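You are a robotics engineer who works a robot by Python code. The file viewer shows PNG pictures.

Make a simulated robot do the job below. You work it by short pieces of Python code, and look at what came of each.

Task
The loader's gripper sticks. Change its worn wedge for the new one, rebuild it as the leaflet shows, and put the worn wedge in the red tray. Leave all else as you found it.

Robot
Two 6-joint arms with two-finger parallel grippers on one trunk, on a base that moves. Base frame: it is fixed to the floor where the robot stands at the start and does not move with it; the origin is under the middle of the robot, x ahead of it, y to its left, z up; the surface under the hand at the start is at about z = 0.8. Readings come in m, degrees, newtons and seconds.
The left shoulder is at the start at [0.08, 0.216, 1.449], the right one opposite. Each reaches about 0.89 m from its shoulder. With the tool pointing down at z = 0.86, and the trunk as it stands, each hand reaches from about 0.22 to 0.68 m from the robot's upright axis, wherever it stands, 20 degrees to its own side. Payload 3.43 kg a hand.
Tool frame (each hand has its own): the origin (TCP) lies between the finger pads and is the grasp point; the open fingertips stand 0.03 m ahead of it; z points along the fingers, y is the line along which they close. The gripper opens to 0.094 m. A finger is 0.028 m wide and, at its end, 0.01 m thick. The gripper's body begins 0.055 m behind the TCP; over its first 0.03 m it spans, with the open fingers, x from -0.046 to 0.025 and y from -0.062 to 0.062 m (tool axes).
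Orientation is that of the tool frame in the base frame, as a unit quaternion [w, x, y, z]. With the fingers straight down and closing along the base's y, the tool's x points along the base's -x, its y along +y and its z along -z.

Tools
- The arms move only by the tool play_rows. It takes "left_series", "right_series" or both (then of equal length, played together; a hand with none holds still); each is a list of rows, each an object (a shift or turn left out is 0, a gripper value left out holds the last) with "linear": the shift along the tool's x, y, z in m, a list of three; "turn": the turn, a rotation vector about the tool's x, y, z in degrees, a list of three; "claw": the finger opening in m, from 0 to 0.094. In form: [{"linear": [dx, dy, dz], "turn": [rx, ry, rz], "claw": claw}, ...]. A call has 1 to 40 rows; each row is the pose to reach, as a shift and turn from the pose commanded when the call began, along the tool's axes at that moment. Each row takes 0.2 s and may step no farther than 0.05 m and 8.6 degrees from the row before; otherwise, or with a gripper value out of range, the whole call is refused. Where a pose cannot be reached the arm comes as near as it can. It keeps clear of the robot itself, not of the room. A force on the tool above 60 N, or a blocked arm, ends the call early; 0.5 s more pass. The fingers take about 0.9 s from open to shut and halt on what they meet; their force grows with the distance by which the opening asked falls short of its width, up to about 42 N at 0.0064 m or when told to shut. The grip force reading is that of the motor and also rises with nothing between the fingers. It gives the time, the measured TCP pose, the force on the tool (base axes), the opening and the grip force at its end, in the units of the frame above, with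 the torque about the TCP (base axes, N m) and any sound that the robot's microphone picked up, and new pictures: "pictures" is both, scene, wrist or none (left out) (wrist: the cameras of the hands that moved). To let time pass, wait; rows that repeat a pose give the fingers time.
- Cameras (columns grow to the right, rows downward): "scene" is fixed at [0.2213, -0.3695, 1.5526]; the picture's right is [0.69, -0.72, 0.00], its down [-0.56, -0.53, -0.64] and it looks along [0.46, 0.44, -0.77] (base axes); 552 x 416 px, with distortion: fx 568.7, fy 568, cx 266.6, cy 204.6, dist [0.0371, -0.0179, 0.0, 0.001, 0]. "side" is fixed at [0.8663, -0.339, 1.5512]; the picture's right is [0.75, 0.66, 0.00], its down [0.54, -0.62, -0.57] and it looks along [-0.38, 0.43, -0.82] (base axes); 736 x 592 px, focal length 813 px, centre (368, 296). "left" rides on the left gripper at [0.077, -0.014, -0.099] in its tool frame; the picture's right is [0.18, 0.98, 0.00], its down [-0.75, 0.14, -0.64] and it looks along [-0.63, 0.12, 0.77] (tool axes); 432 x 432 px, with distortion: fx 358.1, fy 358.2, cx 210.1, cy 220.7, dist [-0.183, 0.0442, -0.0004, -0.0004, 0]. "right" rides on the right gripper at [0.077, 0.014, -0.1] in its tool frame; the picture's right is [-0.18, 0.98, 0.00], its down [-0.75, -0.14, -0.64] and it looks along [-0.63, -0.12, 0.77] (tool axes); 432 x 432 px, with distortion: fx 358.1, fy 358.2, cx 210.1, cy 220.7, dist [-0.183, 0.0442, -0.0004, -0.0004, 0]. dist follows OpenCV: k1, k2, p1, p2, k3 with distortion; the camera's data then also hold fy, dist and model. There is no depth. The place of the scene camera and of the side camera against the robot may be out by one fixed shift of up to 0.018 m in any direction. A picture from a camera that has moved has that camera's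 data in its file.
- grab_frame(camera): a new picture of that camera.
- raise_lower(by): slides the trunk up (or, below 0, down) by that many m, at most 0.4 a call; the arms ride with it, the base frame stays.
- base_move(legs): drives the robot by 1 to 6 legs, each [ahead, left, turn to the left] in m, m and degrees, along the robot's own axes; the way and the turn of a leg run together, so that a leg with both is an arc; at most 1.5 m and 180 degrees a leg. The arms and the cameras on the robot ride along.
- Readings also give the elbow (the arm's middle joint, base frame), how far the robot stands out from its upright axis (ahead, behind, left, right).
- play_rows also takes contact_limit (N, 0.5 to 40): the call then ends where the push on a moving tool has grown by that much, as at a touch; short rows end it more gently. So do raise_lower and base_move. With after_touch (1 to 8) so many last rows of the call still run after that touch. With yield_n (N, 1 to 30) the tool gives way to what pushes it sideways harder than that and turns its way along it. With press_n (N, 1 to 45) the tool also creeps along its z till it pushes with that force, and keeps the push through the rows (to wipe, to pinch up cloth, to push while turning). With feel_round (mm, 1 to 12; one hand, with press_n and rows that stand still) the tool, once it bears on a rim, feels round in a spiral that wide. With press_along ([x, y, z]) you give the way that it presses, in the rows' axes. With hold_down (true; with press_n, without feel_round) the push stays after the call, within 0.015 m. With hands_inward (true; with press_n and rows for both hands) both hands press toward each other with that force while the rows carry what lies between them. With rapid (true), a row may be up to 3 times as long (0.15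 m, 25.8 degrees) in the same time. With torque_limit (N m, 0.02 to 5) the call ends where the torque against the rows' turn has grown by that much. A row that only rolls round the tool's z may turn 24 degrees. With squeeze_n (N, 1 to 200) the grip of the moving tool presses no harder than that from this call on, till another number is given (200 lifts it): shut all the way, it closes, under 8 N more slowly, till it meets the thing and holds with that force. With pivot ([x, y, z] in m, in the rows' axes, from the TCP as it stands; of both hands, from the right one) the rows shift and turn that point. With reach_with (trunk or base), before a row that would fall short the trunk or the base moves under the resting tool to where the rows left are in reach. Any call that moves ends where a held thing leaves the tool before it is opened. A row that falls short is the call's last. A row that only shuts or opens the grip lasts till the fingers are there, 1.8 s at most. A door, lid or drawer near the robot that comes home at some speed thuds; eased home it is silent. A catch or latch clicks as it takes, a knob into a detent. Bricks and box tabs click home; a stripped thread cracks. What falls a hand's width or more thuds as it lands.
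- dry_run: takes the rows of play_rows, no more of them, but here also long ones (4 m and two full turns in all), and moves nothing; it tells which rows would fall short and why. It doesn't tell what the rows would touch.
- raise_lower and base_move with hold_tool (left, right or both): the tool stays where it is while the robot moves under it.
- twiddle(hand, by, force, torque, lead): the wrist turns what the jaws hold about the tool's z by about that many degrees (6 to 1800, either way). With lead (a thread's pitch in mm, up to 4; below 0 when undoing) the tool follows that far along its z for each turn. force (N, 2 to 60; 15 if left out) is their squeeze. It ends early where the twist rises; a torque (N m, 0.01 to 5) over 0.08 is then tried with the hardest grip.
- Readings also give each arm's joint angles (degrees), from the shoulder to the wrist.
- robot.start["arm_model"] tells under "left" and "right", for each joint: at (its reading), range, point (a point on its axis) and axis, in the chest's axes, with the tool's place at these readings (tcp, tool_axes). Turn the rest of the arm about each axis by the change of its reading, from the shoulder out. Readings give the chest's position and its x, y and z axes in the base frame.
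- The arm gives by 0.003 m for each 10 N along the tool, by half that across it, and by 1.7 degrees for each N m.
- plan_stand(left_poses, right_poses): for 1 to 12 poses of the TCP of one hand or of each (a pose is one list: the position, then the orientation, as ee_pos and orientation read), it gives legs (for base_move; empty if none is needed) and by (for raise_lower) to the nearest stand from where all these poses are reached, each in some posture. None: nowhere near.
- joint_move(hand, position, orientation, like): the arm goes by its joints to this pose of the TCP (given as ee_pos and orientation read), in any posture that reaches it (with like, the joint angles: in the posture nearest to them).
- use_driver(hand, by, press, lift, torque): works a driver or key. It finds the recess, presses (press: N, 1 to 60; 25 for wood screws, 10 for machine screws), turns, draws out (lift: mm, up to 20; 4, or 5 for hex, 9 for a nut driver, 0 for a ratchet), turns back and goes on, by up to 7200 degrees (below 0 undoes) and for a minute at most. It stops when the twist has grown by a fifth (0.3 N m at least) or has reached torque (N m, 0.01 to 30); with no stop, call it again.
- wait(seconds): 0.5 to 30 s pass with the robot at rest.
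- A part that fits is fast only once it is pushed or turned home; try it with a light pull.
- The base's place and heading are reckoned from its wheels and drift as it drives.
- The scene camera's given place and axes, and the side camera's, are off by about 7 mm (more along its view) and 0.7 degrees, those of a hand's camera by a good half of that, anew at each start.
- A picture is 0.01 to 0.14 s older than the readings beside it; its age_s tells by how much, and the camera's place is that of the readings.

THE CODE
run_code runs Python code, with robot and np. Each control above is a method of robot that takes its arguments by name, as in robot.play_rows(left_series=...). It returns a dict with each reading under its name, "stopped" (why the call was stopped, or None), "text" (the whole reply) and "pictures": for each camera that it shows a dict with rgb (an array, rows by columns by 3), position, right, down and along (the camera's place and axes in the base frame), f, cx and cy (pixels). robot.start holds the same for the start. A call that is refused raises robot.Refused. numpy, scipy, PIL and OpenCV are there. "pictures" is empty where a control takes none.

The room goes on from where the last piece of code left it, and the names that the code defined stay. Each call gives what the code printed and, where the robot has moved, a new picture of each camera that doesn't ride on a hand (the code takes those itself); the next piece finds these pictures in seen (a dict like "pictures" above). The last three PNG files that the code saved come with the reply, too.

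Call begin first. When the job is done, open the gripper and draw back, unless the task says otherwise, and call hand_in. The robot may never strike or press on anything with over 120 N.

Request:
begin()

```text
The code runs in /workdir/runs/start0.
clock: 0.0
left_ee_pos: [0.605, 0.2002, 1.0436]
left_orientation: [0.0, 0.0, 1.0, 0.001]
left_wrist_force: [-0.2, -0.2, 0.0]
left_ft_torque: [0.0, 0.0, 0.01]
left_gripper_width: 0.0939
left_gripper_force: 0.1
left_joint angles: [-1.6, 31.1, 0.0, 82.1, 0.0, -113.2, 1.6]
left_elbow: [0.2979, 0.2093, 1.1582]
right_ee_pos: [0.4908, -0.2676, 0.9922]
right_orientation: [0.0, 0.0, 1.0, 0.0]
right_wrist_force: [-0.1, 0.6, -0.2]
right_ft_torque: [0.0, -0.01, -0.01]
right_gripper_width: 0.0938
right_gripper_force: 0.1
right_joint angles: [7.1, 11.4, 0.0, 102.9, 0.0, -114.3, -7.1]
right_elbow: [0.1836, -0.2286, 1.1033]
trunk travel left (down, up): [-0.78, 0.06]
robot x, y, heading: [-0.0021, 0.0001, -0.2]
stands out: [0.652, 0.332, 0.304, 0.329]
chest position: [0.0001, -0.0006, 1.448]
chest axes: [[1.0, 0.0, -0.0003], [0.0, 1.0, 0.0], [0.0003, 0.0, 1.0]]
at 0 s; pictures: scene, side
```

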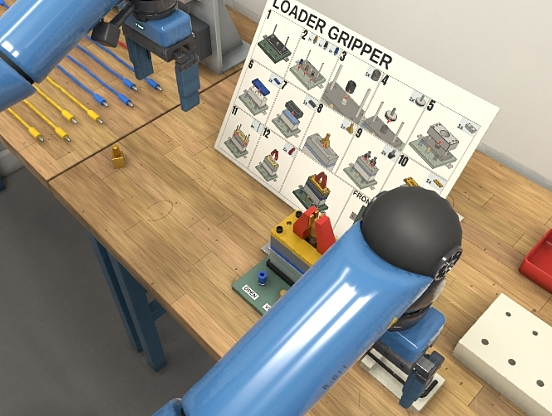

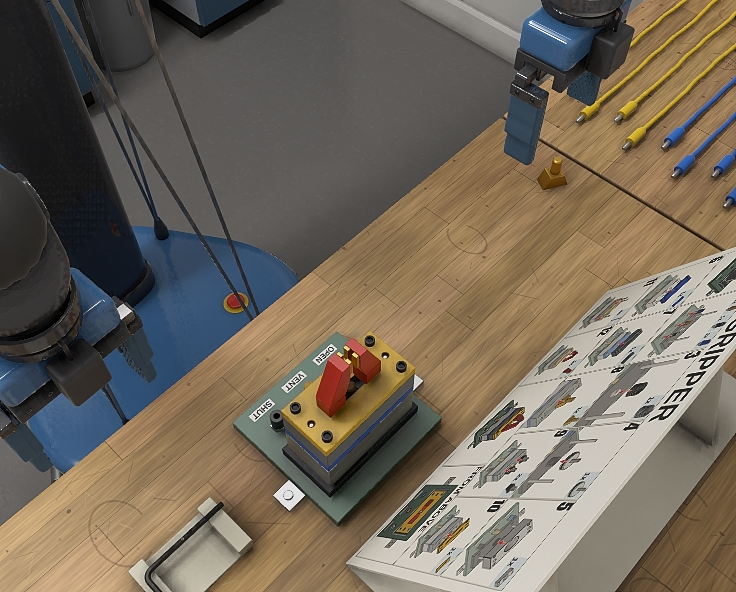

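```python
import numpy as np, cv2, json
from PIL import Image
print(robot.start.keys())
print(robot.start['arm_model'])
for c in ['left','right']:
    r=robot.grab_frame(camera=c)
    p=r['pictures'][c]
    print({k:v for k,v in p.items() if k!='rgb'})
    Image.fromarray(p['rgb']).resize((864,864),Image.LANCZOS).save(f'{c}.png')
print(r['text'])
print({k:v for k,v in robot.start['pictures']['scene'].items() if k!='rgb'})
print({k:v for k,v in robot.start['pictures']['side'].items() if k!='rgb'})
```

```text
dict_keys(['stopped', 'text', 'clock', 'left_ee_pos', 'left_orientation', 'left_wrist_force', 'left_ft_torque', 'left_gripper_width', 'left_gripper_force', 'left_joint angles', 'left_elbow', 'right_ee_pos', 'right_orientation', 'right_wrist_force', 'right_ft_torque', 'right_gripper_width', 'right_gripper_force', 'right_joint angles', 'right_elbow', 'trunk travel left (down, up)', 'robot x, y, heading', 'stands out', 'chest position', 'chest axes', 'pictures', 'arm_model'])
{'left': {'at': [-1.58, 31.14, 0.0, 82.06, 0.0, -113.19, 1.57], 'range': [[-107.0, 107.0], [-66.0, 124.0], [0.0, 0.0], [2.0, 147.0], [-164.0, 164.0], [-115.0, 115.0], [-172.0, 172.0]], 'point': [[0.0796, 0.2157, 0.1021], [0.0796, 0.2156, 0.0002], [0.1359, 0.2141, -0.0928], [0.2987, 0.2096, -0.2908], [0.4067, 0.2067, -0.2848], [0.605, 0.2012, -0.1996], [0.6051, 0.2012, -0.2696]], 'axis': [[-0.0003, 0.0, 1.0], [-0.0275, -0.9996, 0.0], [0.0, 0.0, 0.0], [-0.0275, -0.9996, 0.0], [-0.9187, 0.0253, -0.3941], [-0.0275, -0.9996, 0.0], [-0.0003, 0.0, 1.0]], 'slides': [False, False, False, False, False, False, False], 'tcp': [0.6051, 0.2012, -0.4046], 'tool_axes': [[-1.0, 0.0, -0.0003], [0.0, 1.0, 0.0], [0.0003, 0.0, -1.0]]}, 'right': {'at': [7.14, 11.44, 0.0, 102.9, 0.0, -114.34, -7.14], 'range': [[-107.0,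 107.0], [-66.0, 124.0], [0.0, 0.0], [2.0, 147.0], [-164.0, 164.0], [-115.0, 115.0], [-172.0, 172.0]], 'point': [[0.0796, -0.2156, 0.1021], [0.0796, -0.2156, 0.0002], [0.1011, -0.2183, -0.1063], [0.1871, -0.2291, -0.3476], [0.2941, -0.2425, -0.3395], [0.4893, -0.2669, -0.2504], [0.4893, -0.2669, -0.3204]], 'axis': [[0.0003, 0.0, -1.0], [-0.1243, -0.9922, 0.0], [0.0, 0.0, 0.0], [-0.1243, -0.9922, 0.0], [0.904, -0.1133, 0.4123], [-0.1243, -0.9922, 0.0], [0.0002, -0.0001, -1.0]], 'slides': [False, False, False, False, False, False, False], 'tcp': [0.4893, -0.2669, -0.4554], 'tool_axes': [[-1.0, 0.0, -0.0002], [0.0, 1.0, -0.0001], [0.0002, -0.0001, -1.0]]}}
{'position': array([0.5285, 0.1869, 1.143 ]), 'right': array([-0.1832,  0.9831, -0.001 ]), 'down': array([0.7535, 0.141 , 0.6421]), 'along': array([ 0.6314,  0.1169, -0.7666]), 'f': 358.1, 'cx': 210.1, 'cy': 220.7, 'fy': 358.2, 'dist': array([-0.183 ,  0.0442, -0.0004, -0.0004,  0.    ]), 'model': 'radial', 'age_s': 0.099}
{'position': array([ 0.4134, -0.2524,  1.0924]), 'right': array([1.850e-01, 9.827e-01, 4.000e-04]), 'down': array([ 0.7534, -0.1422,  0.642 ]), 'along': array([ 0.631 , -0.1185, -0.7667]), 'f': 358.1, 'cx': 210.1, 'cy': 220.7, 'fy': 358.2, 'dist': array([-0.183 ,  0.0442, -0.0004, -0.0004,  0.    ]), 'model': 'radial', 'age_s': 0.121}
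taken
{'position': array([ 0.2213, -0.3695,  1.5526]), 'right': array([ 0.6916, -0.7223,  0.    ]), 'down': array([-0.5564, -0.5328, -0.6375]), 'along': array([ 0.4605,  0.4409, -0.7704]), 'f': 568.7, 'cx': 266.6, 'cy': 204.6, 'fy': 568.0, 'dist': array([ 0.0371, -0.0179,  0.    ,  0.001 ,  0.    ]), 'model': 'radial', 'age_s': 0.117}
{'position': array([ 0.8663, -0.339 ,  1.5512]), 'right': array([0.7498, 0.6617, 0.    ]), 'down': array([ 0.5432, -0.6155, -0.571 ]), 'along': array([-0.3778,  0.4281, -0.8209]), 'f': 813.3, 'cx': 368.0, 'cy': 296.0, 'age_s': 0.092}
at 0 s; pictures: left.png, right.png
```

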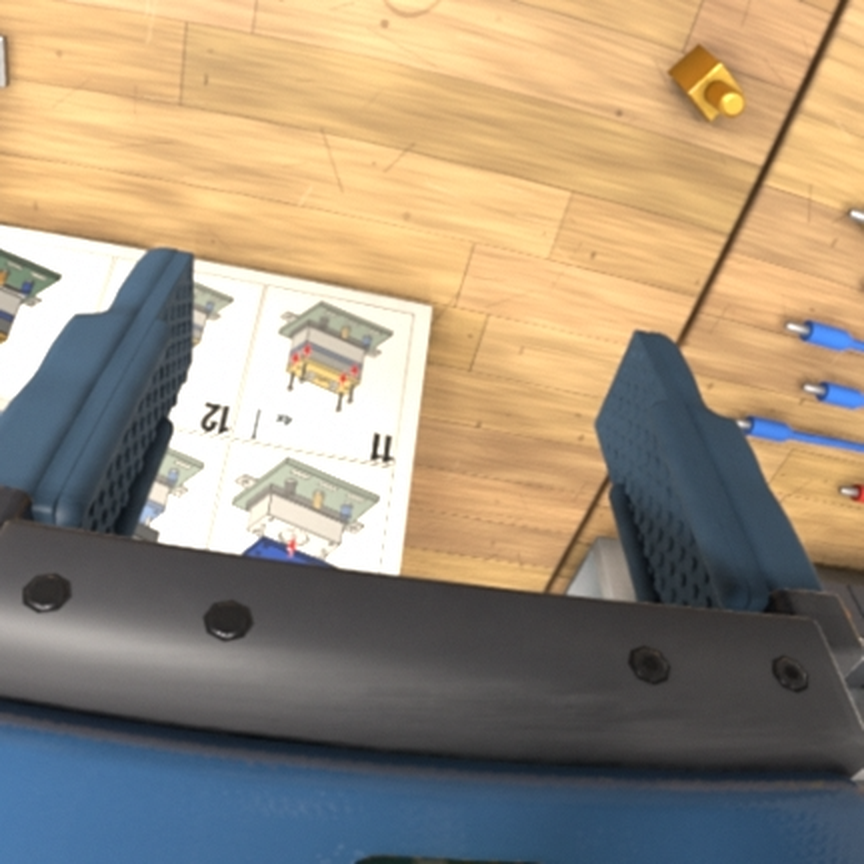

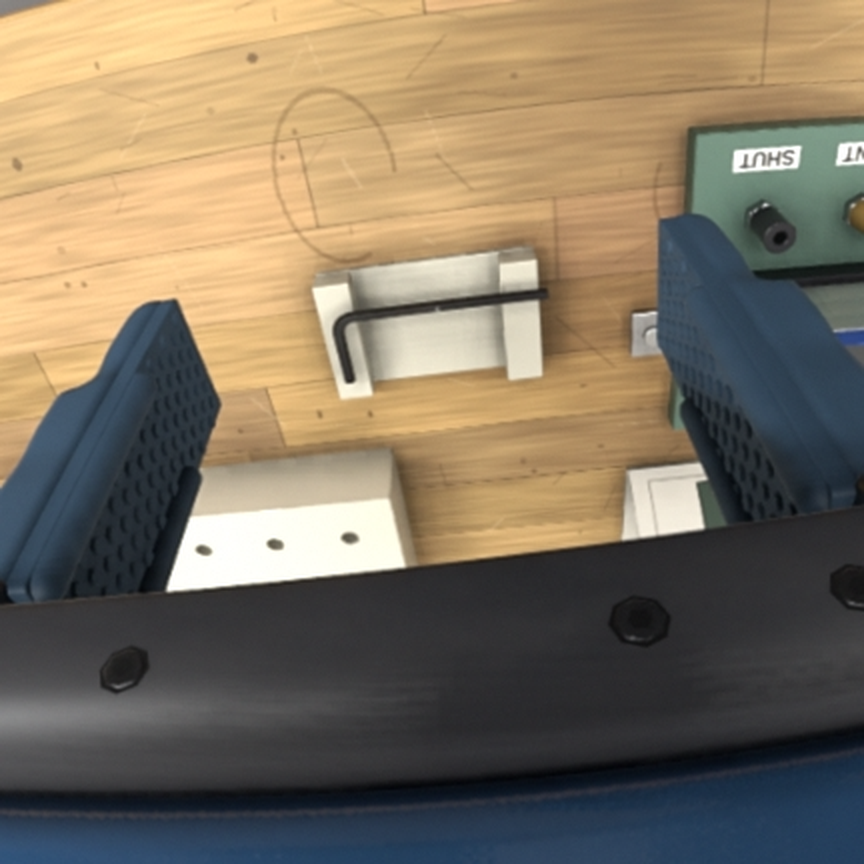

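```python
from scipy.spatial.transform import Rotation as Rot, Slerp
import time
S={'last':robot.start}
def q2R(q): return Rot.from_quat([q[1],q[2],q[3],q[0]]).as_matrix()
def R2q(R):
    q=Rot.from_matrix(R).as_quat(); return [q[3],q[0],q[1],q[2]]
def ray(p,uv):
    K=np.array([[p['f'],0,p['cx']],[0,p.get('fy',p['f']),p['cy']],[0,0,1.]])
    d=np.array(p.get('dist',np.zeros(5)),float)
    n=cv2.undistortPointsIter(np.array([[uv]],float),K,d,None,None,(cv2.TERM_CRITERIA_COUNT|cv2.TERM_CRITERIA_EPS,100,1e-9))[0,0]
    v=n[0]*np.array(p['right'])+n[1]*np.array(p['down'])+np.array(p['along'])
    return np.array(p['position']),v/np.linalg.norm(v)
def onz(p,uv,z):
    o,v=ray(p,uv); return o+v*(z-o[2])/v[2]
def proj(p,X):
    X=np.atleast_2d(X)-np.array(p['position'])
    c=np.stack([X@np.array(p['right']),X@np.array(p['down']),X@np.array(p['along'])],1)
    K=np.array([[p['f'],0,p['cx']],[0,p.get('fy',p['f']),p['cy']],[0,0,1.]])
    d=np.array(p.get('dist',np.zeros(5)),float)
    return cv2.projectPoints(c,np.zeros(3),np.zeros(3),K,d)[0][:,0]
def tri(*obs):
    A=np.zeros((3,3));b=np.zeros(3);rs=[]
    for p,uv in obs:
        o,v=ray(p,uv);M=np.eye(3)-np.outer(v,v);A+=M;b+=M@o;rs.append((o,M))
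    X=np.linalg.solve(A,b)
    return X,[round(float(np.linalg.norm(M@(X-o))),4) for o,M in rs]
def crop(p,x0,y0,x1,y1,name,s=4,grid=None):
    im=Image.fromarray(p['rgb'] if isinstance(p,dict) else p).crop((x0,y0,x1,y1)).resize(((x1-x0)*s,(y1-y0)*s),Image.BICUBIC)
    im.save(name)
np.set_printoptions(precision=4,suppress=True)
sc0=robot.start['pictures']['scene']; sd0=robot.start['pictures']['side']
L0=robot.grab_frame(camera='left')['pictures']['left']; R0=robot.grab_frame(camera='right')['pictures']['right']
print('leaf BL',tri((sc0,(215,149)),(L0,(216,152))))
print('leaf BR',tri((sd0,(347,563)),(R0,(313,235))))
print('wedge top',tri((sc0,(116,146)),(sd0,(557,160)),(L0,(366,52))))
print('jaw tips',tri((sc0,(314,211)),(sd0,(348,350))))
print('shut',tri((sd0,(276,415)),(R0,(389,117))))
print('key',tri((sd0,(222,505)),(R0,(273,146))))
print(onz(sc0,(499,108),1.0),onz(sc0,(545,262),0.8),onz(sc0,(510,350),0.84))
crop(sd0,220,310,460,540,'a.png',4)
crop(sc0,200,0,510,250,'b.png',4)
```

```text
leaf BL (array([0.7107, 0.2286, 0.7961]), [0.0053, 0.0053])
leaf BR (array([ 0.7021, -0.1845,  0.7941]), [0.0023, 0.0023])
wedge top (array([0.5719, 0.3395, 0.8256]), [0.0046, 0.0048, 0.0056])
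jaw tips (array([ 0.6156, -0.0808,  0.9535]), [0.0, 0.0])
shut (array([ 0.5552, -0.1248,  0.8172]), [0.0006, 0.0006])
key (array([ 0.577 , -0.223 ,  0.8003]), [0.0013, 0.0013])
[ 0.9174 -0.1711  1.    ] [ 0.889  -0.3359  0.8   ] [ 0.6896 -0.3699  0.84  ]
at 0 s; pictures: a.png, b.png
```

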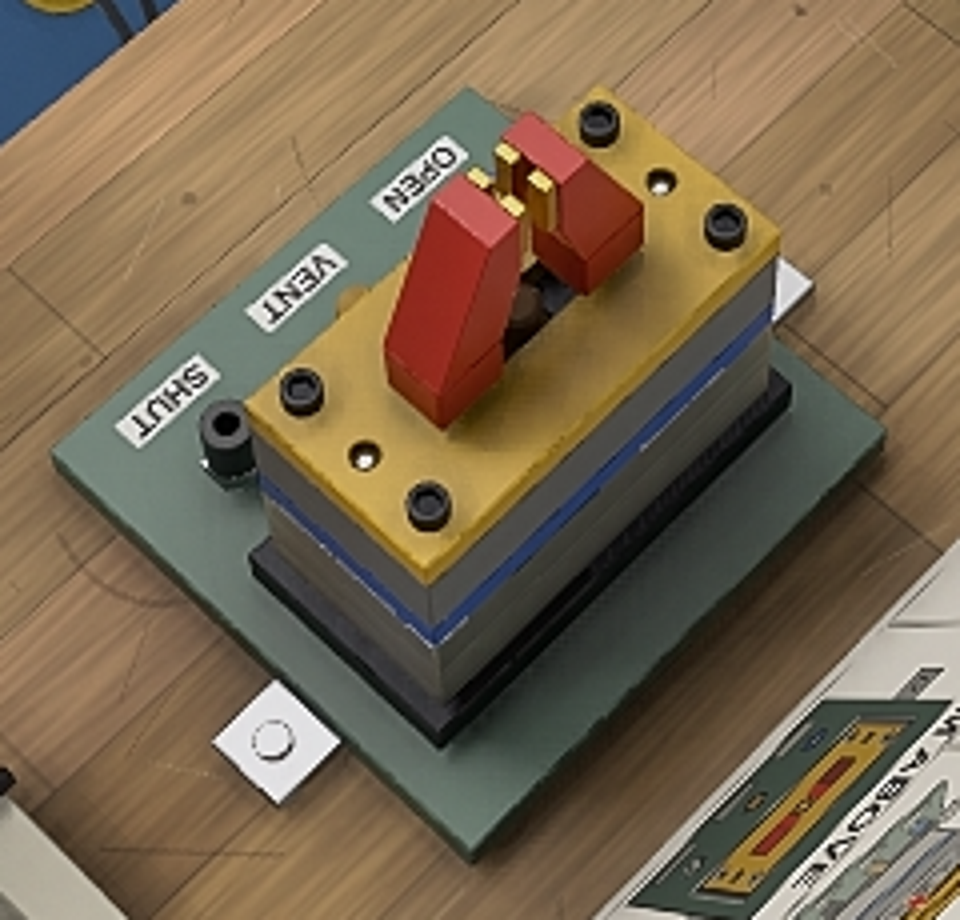

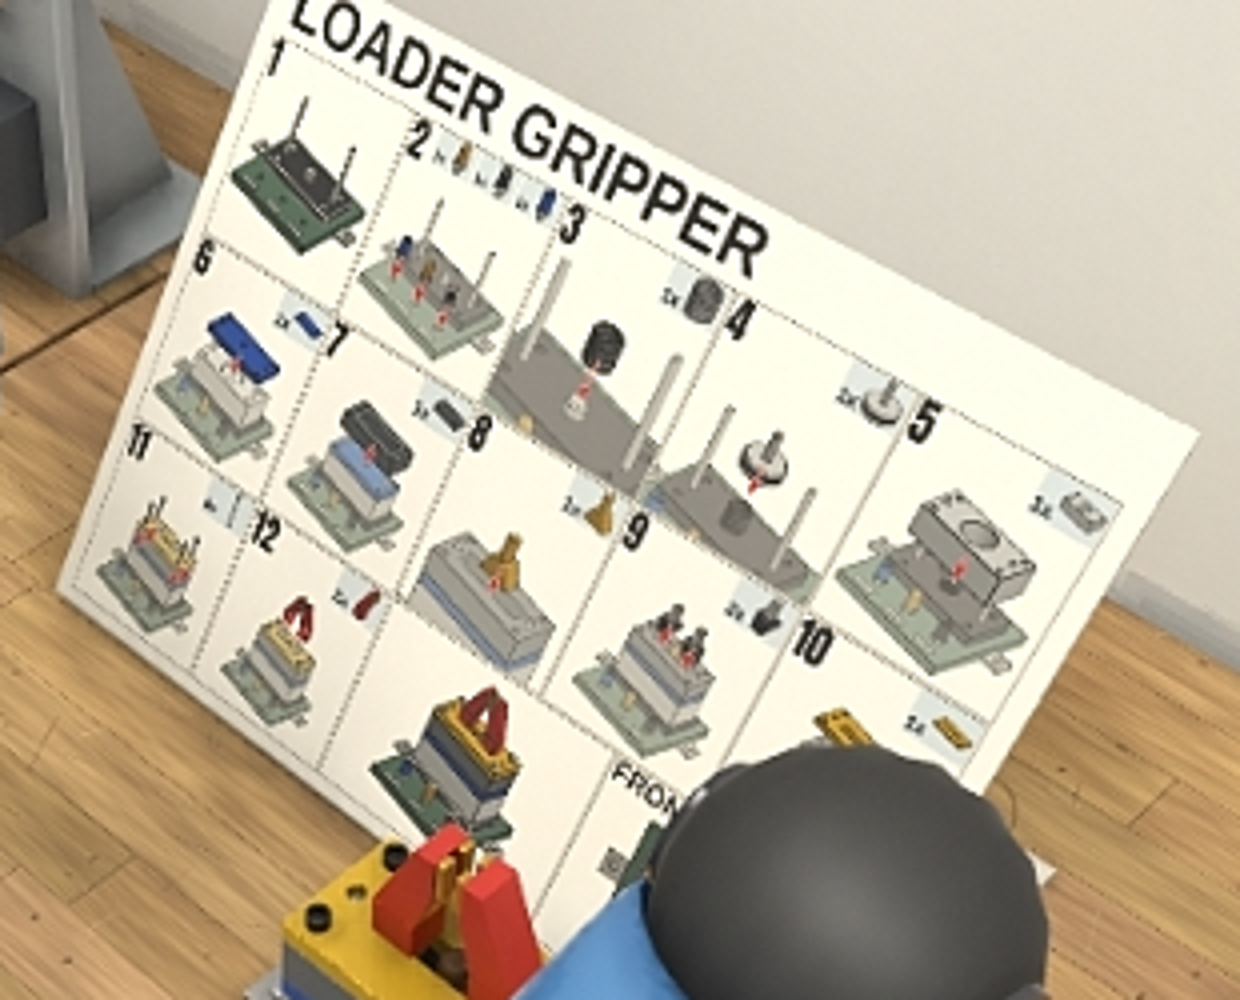

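```python
def upd(r):
    if 'left_ee_pos' in r: S['last']=r
    return r
def pose(h):
    r=S['last']; return np.array(r[h+'_ee_pos'],float), q2R(r[h+'_orientation'])
def Rz(d): return Rot.from_euler('z',d,degrees=True).as_matrix()
def Ry(d): return Rot.from_euler('y',d,degrees=True).as_matrix()
def Rx(d): return Rot.from_euler('x',d,degrees=True).as_matrix()
DOWN=np.diag([-1.,1,-1])
def mkrows(h,pos,R=None,claw=None,step=0.03,astep=7,hold=0):
    p0,R0=pose(h)
    pos=p0 if pos is None else np.array(pos,float)
    R=R0 if R is None else R
    d=R0.T@(pos-p0); rv=Rot.from_matrix(R0.T@R).as_rotvec(degrees=True)
    n=max(1,int(np.ceil(max(np.linalg.norm(d)/step,np.linalg.norm(rv)/astep))))
    rows=[]
    for i in list(range(1,n+1))+[n]*hold:
        row={'linear':(d*i/n).tolist(),'turn':(rv*i/n).tolist()}
        if claw is not None: row['claw']=claw
        rows.append(row)
    return rows
def st(h,r=None):
    r=r or S['last']; p,R=pose(h)
    e=Rot.from_matrix(R@DOWN.T).as_euler('ZYX',degrees=True)
    print(h,'p',p,'ypr',e.round(1),'F',r[h+'_wrist_force'],'T',r[h+'_ft_torque'],'w',r[h+'_gripper_width'],'gf',r[h+'_gripper_force'],'stop',r.get('stopped'))
def mv(h,pos=None,R=None,claw=None,step=0.03,astep=7,hold=0,quiet=False,**kw):
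    rows=mkrows(h,pos,R,claw,step,astep,hold)
    assert len(rows)<=40,len(rows)
    r=upd(robot.play_rows(**{h+'_series':rows},**kw))
    if not quiet: st(h)
    extra=[l for l in r['text'].split('\n') if any(k in l.lower() for k in ['sound','short','heard','slip','left the'])]
    if extra: print(extra)
    return r
def rel(h,d,**kw):
    return mv(h,pose(h)[0]+np.array(d,float),**kw)
def dry(h,pos,R=None):
    r=robot.dry_run(**{h+'_series':mkrows(h,pos,R)}); print(r['text']); return r
def snap(c,name=None,s=2,rot=False):
    p=robot.grab_frame(camera=c)['pictures'][c]
    if name:
        im=Image.fromarray(p['rgb']); im=im.resize((im.width*s,im.height*s),Image.BICUBIC)
        if rot: im=im.rotate(180)
        im.save(name)
    return p
Rt=Ry(-30)@DOWN
print(Rt)
dry('left',[0.68,0.12,1.08],Rt)
```

```text
[[-0.866  0.     0.5  ]
 [ 0.     1.     0.   ]
 [-0.5    0.    -0.866]]
every row is in reach
at 0 s; pictures: scene, side
```

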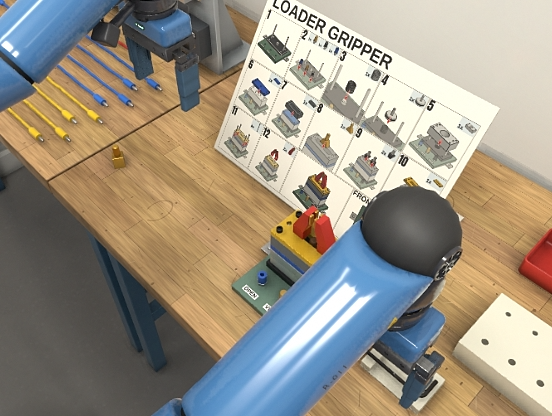

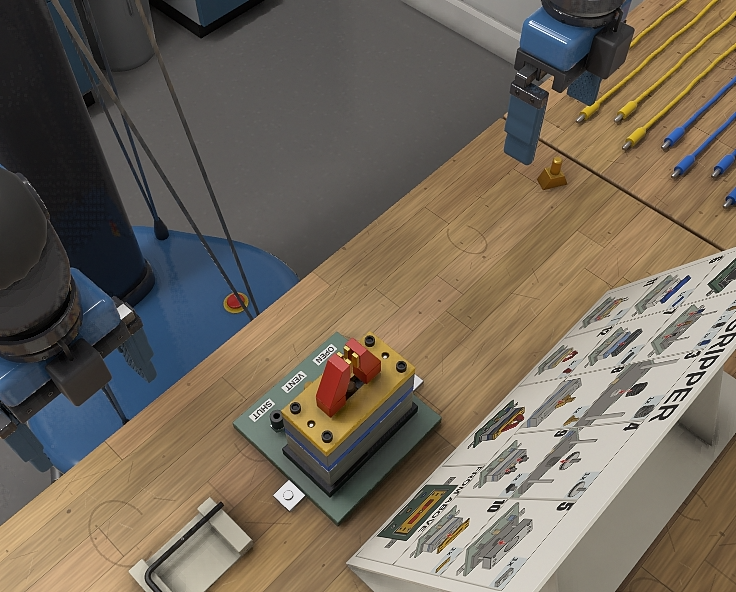

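```python
mv('left',[0.68,0.12,1.08],Rt)
La=snap('left','a.png',rot=True)
mv('left',[0.72,0.10,1.02],Rt)
Lb=snap('left','b.png',rot=True)
```

```text
left p [0.6814 0.1193 1.0787] ypr [  0.3 -30.   -0.3] F [-0.2, 0.0, 0.6] T [0.02, 0.02, 0.0] w 0.0939 gf 0.0 stop None
left p [0.7175 0.101  1.0214] ypr [ -0.4 -29.9   0.1] F [-0.2, -0.3, 0.3] T [-0.02, 0.01, 0.01] w 0.0939 gf 0.0 stop None
at 3 s; pictures: scene, side, a.png, b.png
```

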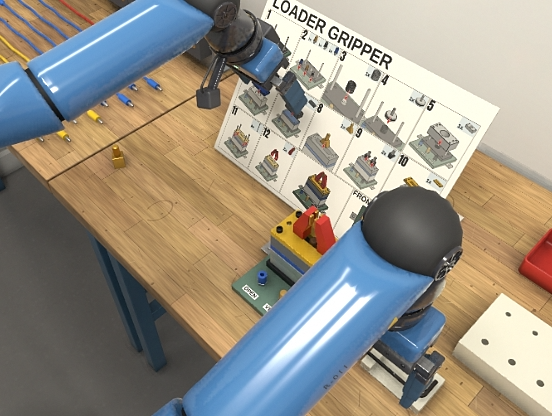

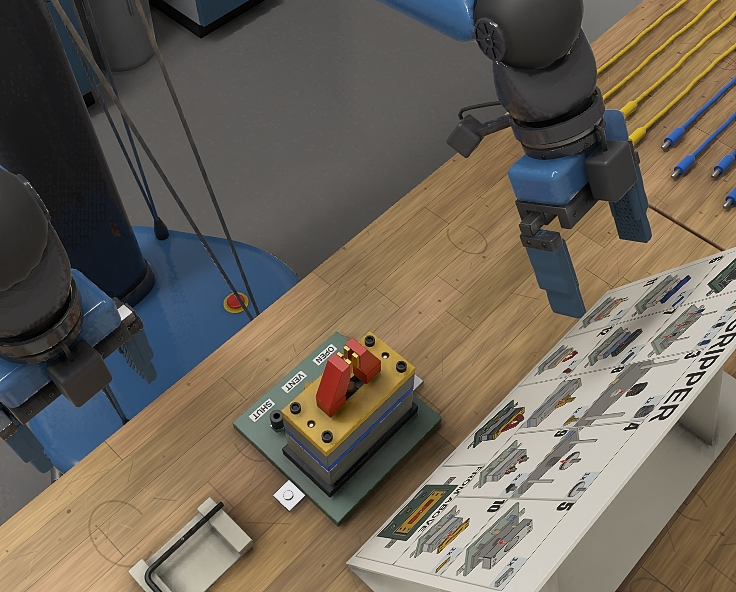

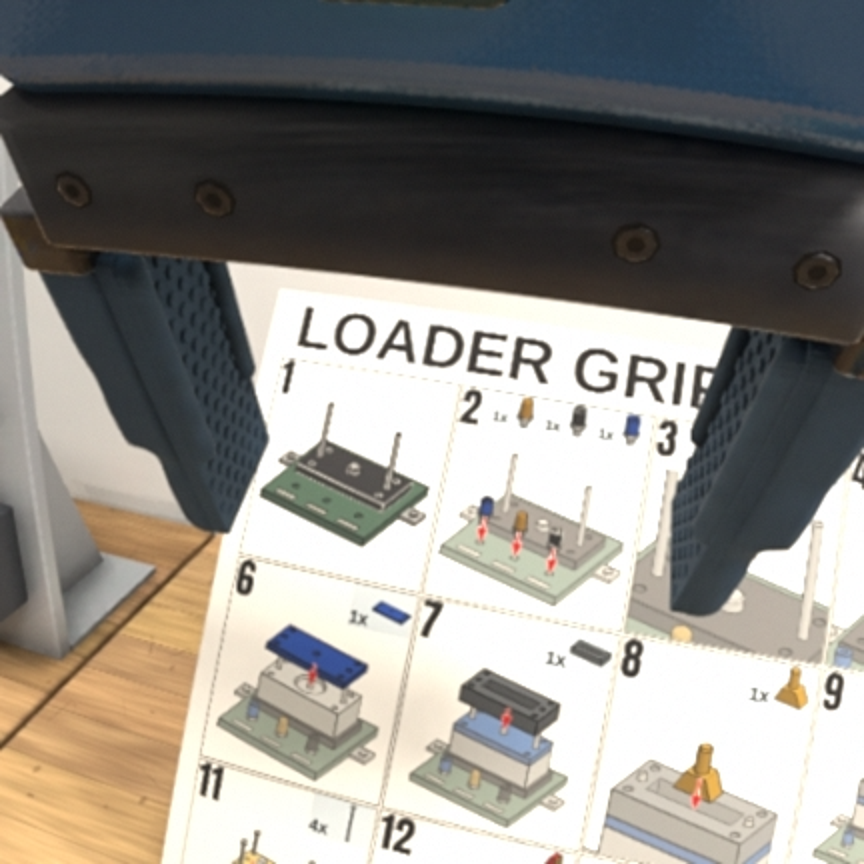

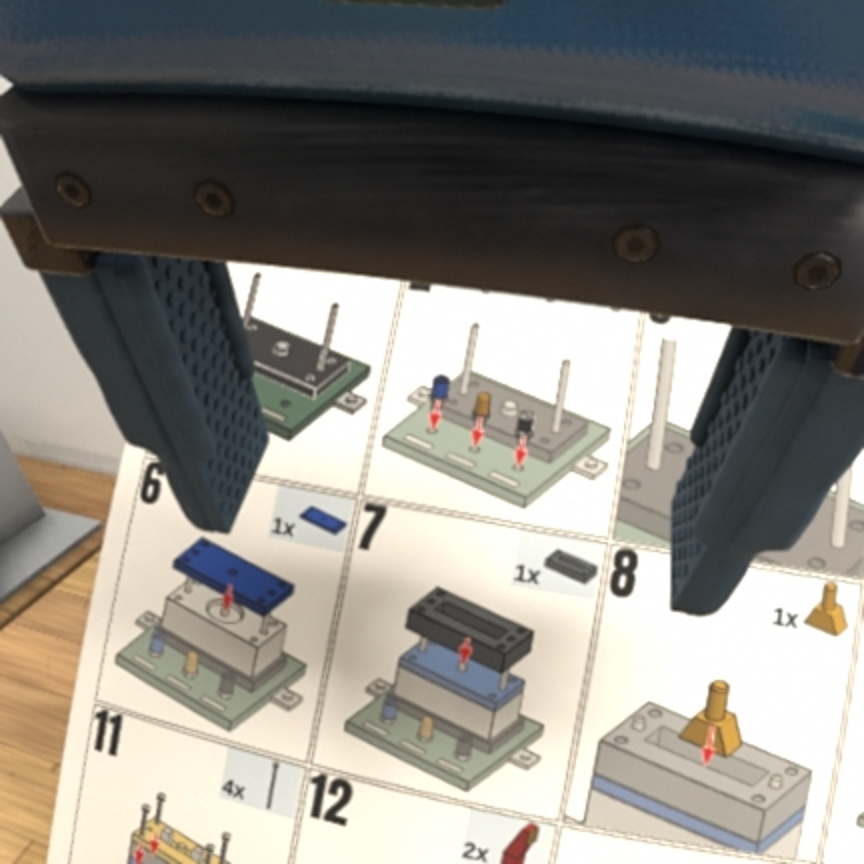

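```python
mv('right',[0.48,-0.40,1.03],DOWN)
Rt2=Ry(-20)@DOWN
mv('left',[0.74,0.12,0.945],Rt2)
Lc=snap('left','a.png',rot=True)
mv('left',[0.76,0.05,1.0],Rt2)
mv('left',[0.77,-0.02,0.99],Rt2)
Ld=snap('left','b.png',rot=True)
mv('left',[0.77,-0.12,0.99],Rt2)
Le=snap('left','c.png',rot=True)
```

```text
right p [ 0.4867 -0.2942  0.9995] ypr [0. 0. 0.] F [-0.4, 0.3, -0.2] T [0.01, 0.03, -0.03] w 0.0938 gf 0.2 stop None
['right hand out of reach, approached as far as the arm can: row 2 (row 2: joint 5 at its end (1 is at the shoulder); short by 0.027 m and 0.0 degrees)']
left p [0.7413 0.1217 0.9465] ypr [  0.1 -20.    0.1] F [0.7, 0.7, 0.0] T [-0.04, 0.03, -0.02] w 0.0939 gf 0.1 stop None
left p [0.7606 0.05   1.    ] ypr [  0.2 -19.9   0.2] F [-0.2, 0.4, 1.2] T [-0.05, -0.02, 0.0] w 0.0939 gf 0.1 stop None
left p [0.7599 0.0445 0.999 ] ypr [  0.2 -20.1   0.1] F [-0.7, -0.3, 0.9] T [0.01, -0.02, 0.01] w 0.0939 gf 0.1 stop None
['left hand out of reach, approached as far as the arm can: row 1 (row 1: the arm is stretched; short by 0.019 m and 0.0 degrees)']
left p [0.758  0.042  0.9994] ypr [  0.1 -20.1   0.1] F [0.2, -0.2, -0.8] T [0.02, 0.0, 0.01] w 0.0939 gf 0.0 stop None
['left hand out of reach, approached as far as the arm can: row 1 (row 1: the arm is stretched; short by 0.026 m and 0.0 degrees)']
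at 7 s; pictures: scene, side, a.png, b.png, c.png
```

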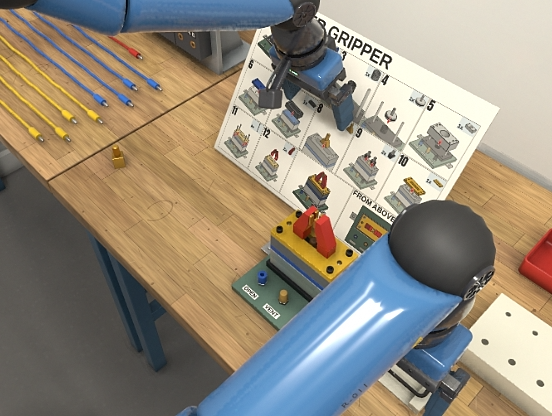

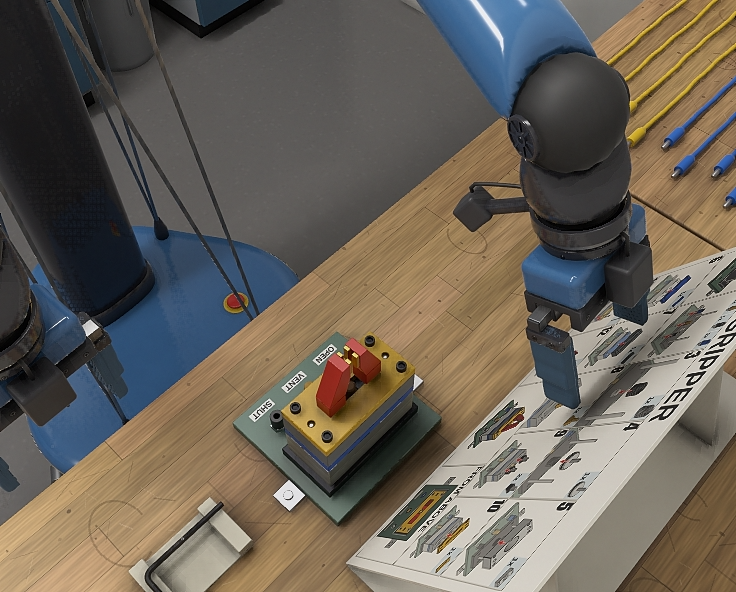

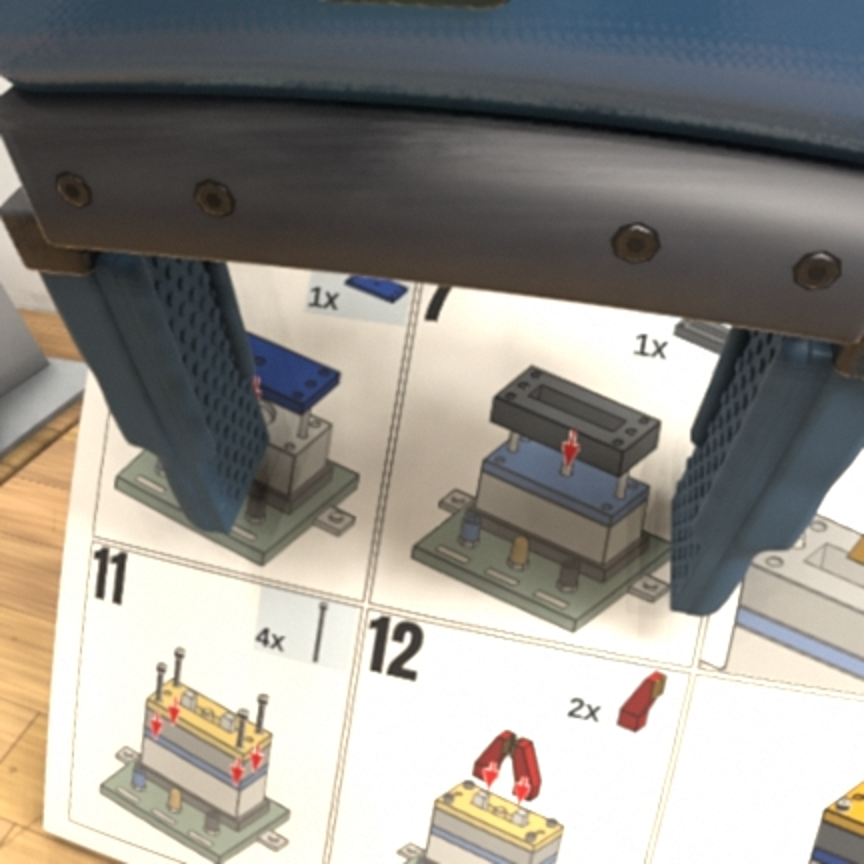

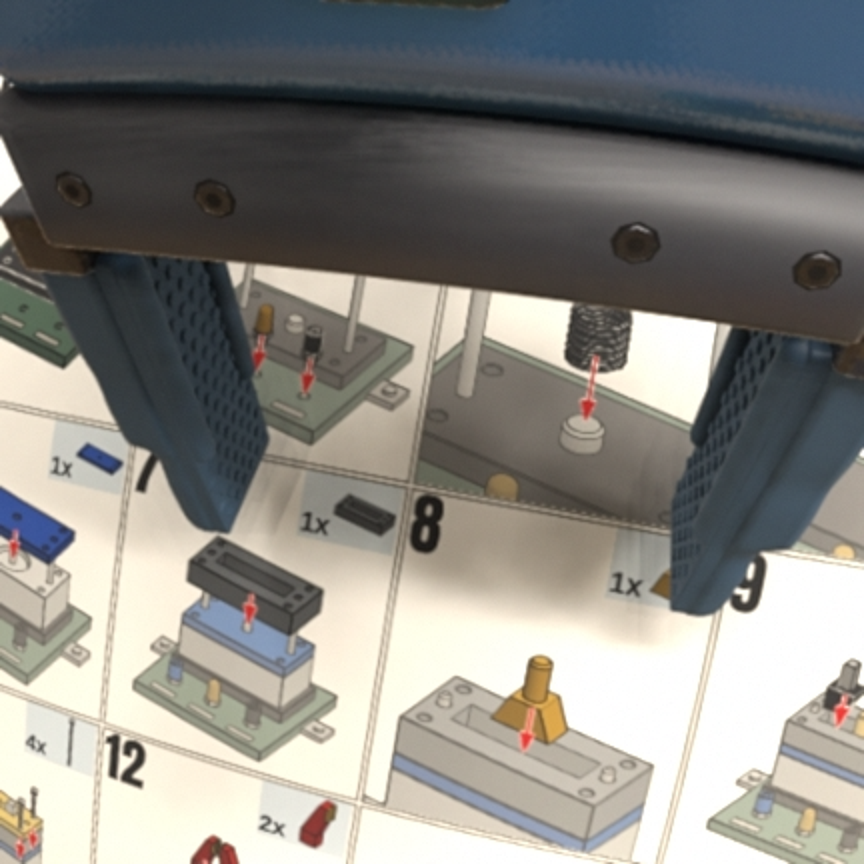

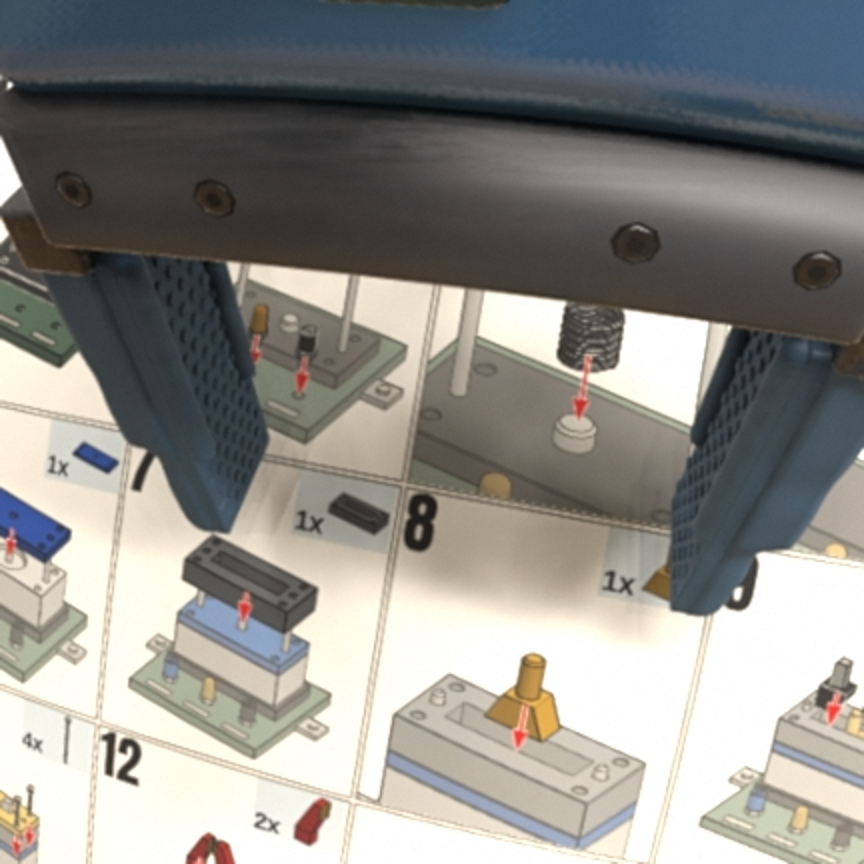

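```python
st('left');st('right')
mv('left',[0.70,0.15,1.03],Ry(-10)@DOWN)
mv('left',[0.58,0.24,1.0],DOWN)
dry('right',[0.62,-0.24,1.06],Rt2)
mv('right',[0.62,-0.24,1.06],Rt2)
Ra=snap('right','a.png',rot=True)
mv('right',[0.74,-0.16,1.02],Rt2)
Rb=snap('right','b.png',rot=True)
```

```text
left p [0.758  0.042  0.9994] ypr [  0.1 -20.1   0.1] F [0.2, -0.2, -0.8] T [0.02, 0.0, 0.01] w 0.0939 gf 0.0 stop None
right p [ 0.4872 -0.292   0.9986] ypr [0. 0. 0.] F [0.1, 0.1, 0.0] T [0.0, 0.02, 0.0] w 0.0938 gf 0.2 stop None
left p [0.7    0.1487 1.028 ] ypr [  0.  -10.1  -0.2] F [-0.1, 0.4, -0.1] T [-0.04, 0.01, 0.01] w 0.0939 gf 0.0 stop None
left p [0.5816 0.2429 1.0013] ypr [-0.2  0.3 -0. ] F [-0.1, -1.1, -0.2] T [-0.01, -0.03, 0.0] w 0.0939 gf 0.0 stop None
every row is in reach
right p [ 0.6214 -0.2415  1.0609] ypr [ -0.  -20.1   0.1] F [-0.2, -0.8, -0.4] T [0.02, -0.02, 0.03] w 0.0938 gf 0.1 stop None
right p [ 0.7388 -0.1609  1.0217] ypr [  0.  -19.9  -0.1] F [0.4, 0.2, 0.2] T [0.03, 0.0, 0.0] w 0.0938 gf 0.1 stop None
at 14 s; pictures: scene, side, a.png, b.png
```

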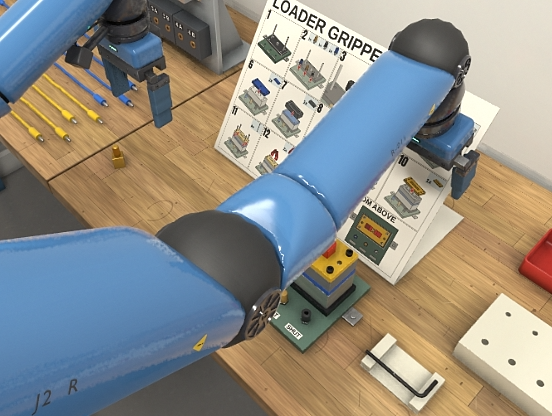

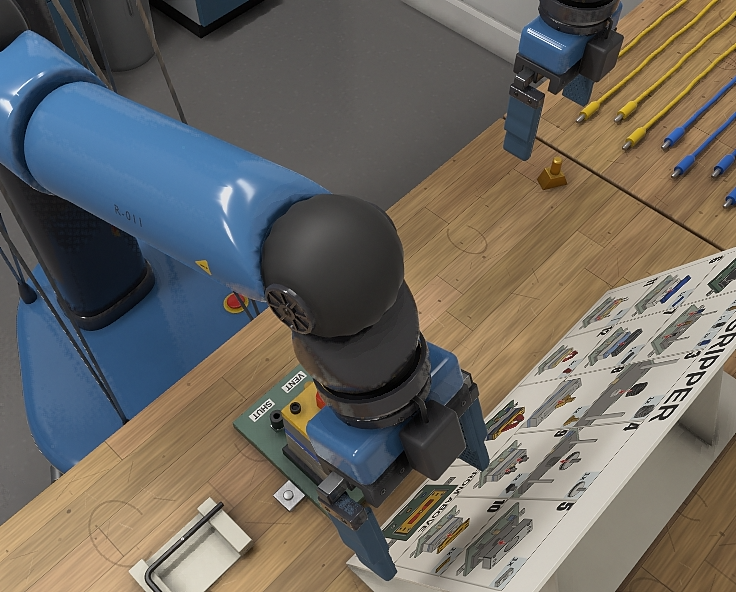

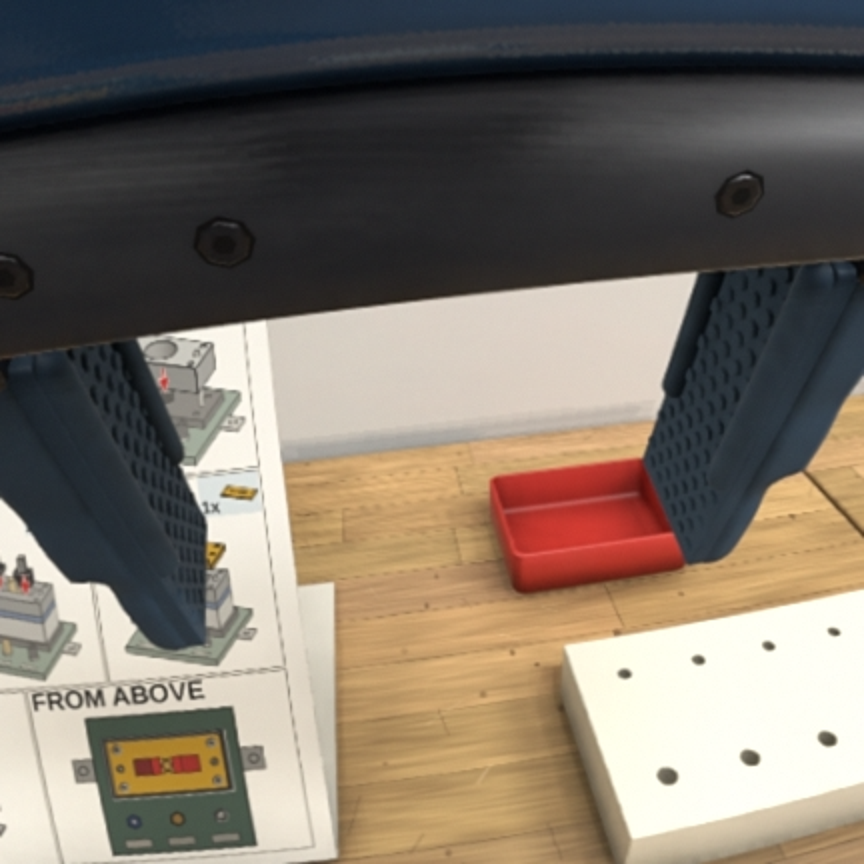

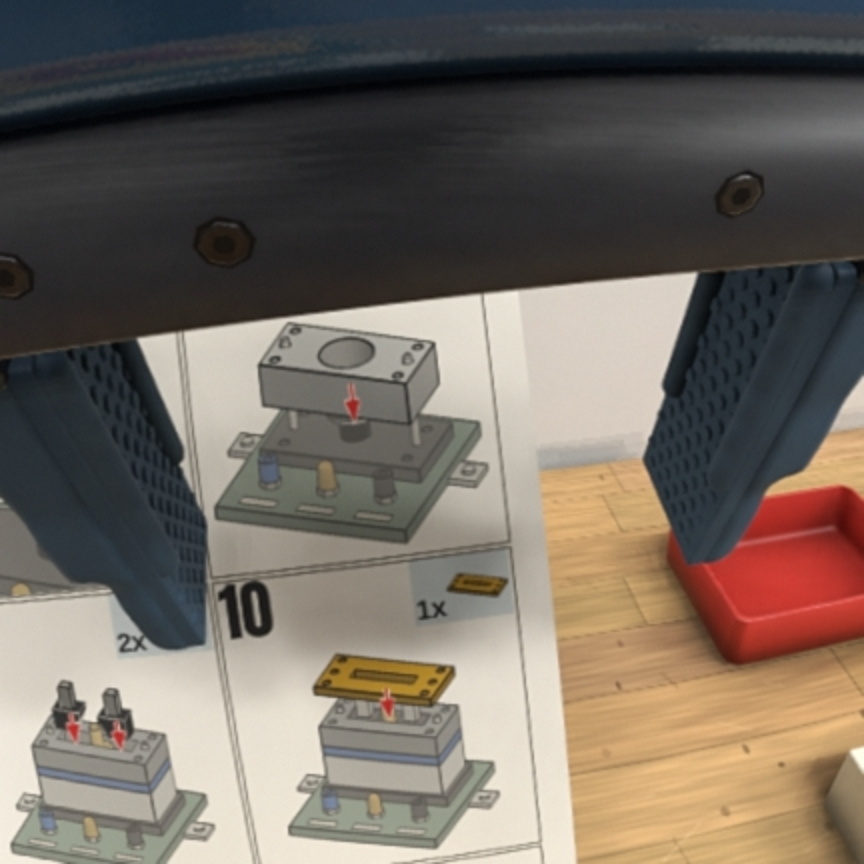

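```python
mv('right',[0.755,-0.07,0.985],Rt2)
Rc=snap('right','a.png',rot=True,s=3)
mv('right',[0.72,-0.05,0.99],Ry(-5)@DOWN)
Rd=snap('right','b.png',rot=True,s=3)
mv('right',[0.71,-0.12,0.99],Ry(-5)@DOWN)
Re=snap('right','c.png',rot=True,s=3)
```

```text
right p [ 0.7557 -0.07    0.9845] ypr [  0.  -20.   -0.1] F [-0.2, 0.4, 0.0] T [0.02, -0.02, -0.04] w 0.0938 gf 0.0 stop None
right p [ 0.7306 -0.0593  0.9875] ypr [ -0.1 -10.1   0.2] F [0.3, -0.6, 0.0] T [-0.01, -0.04, -0.01] w 0.0938 gf 0.0 stop None
['right hand out of reach, approached as far as the arm can: row 3 (row 3: the arm is stretched; short by 0.012 m and 5.0 degrees)']
right p [ 0.7106 -0.1194  0.9926] ypr [ 0.  -5.3  0. ] F [0.7, 0.0, -0.6] T [-0.03, 0.0, -0.02] w 0.0938 gf 0.0 stop None
at 18 s; pictures: scene, side, a.png, b.png, c.png
```

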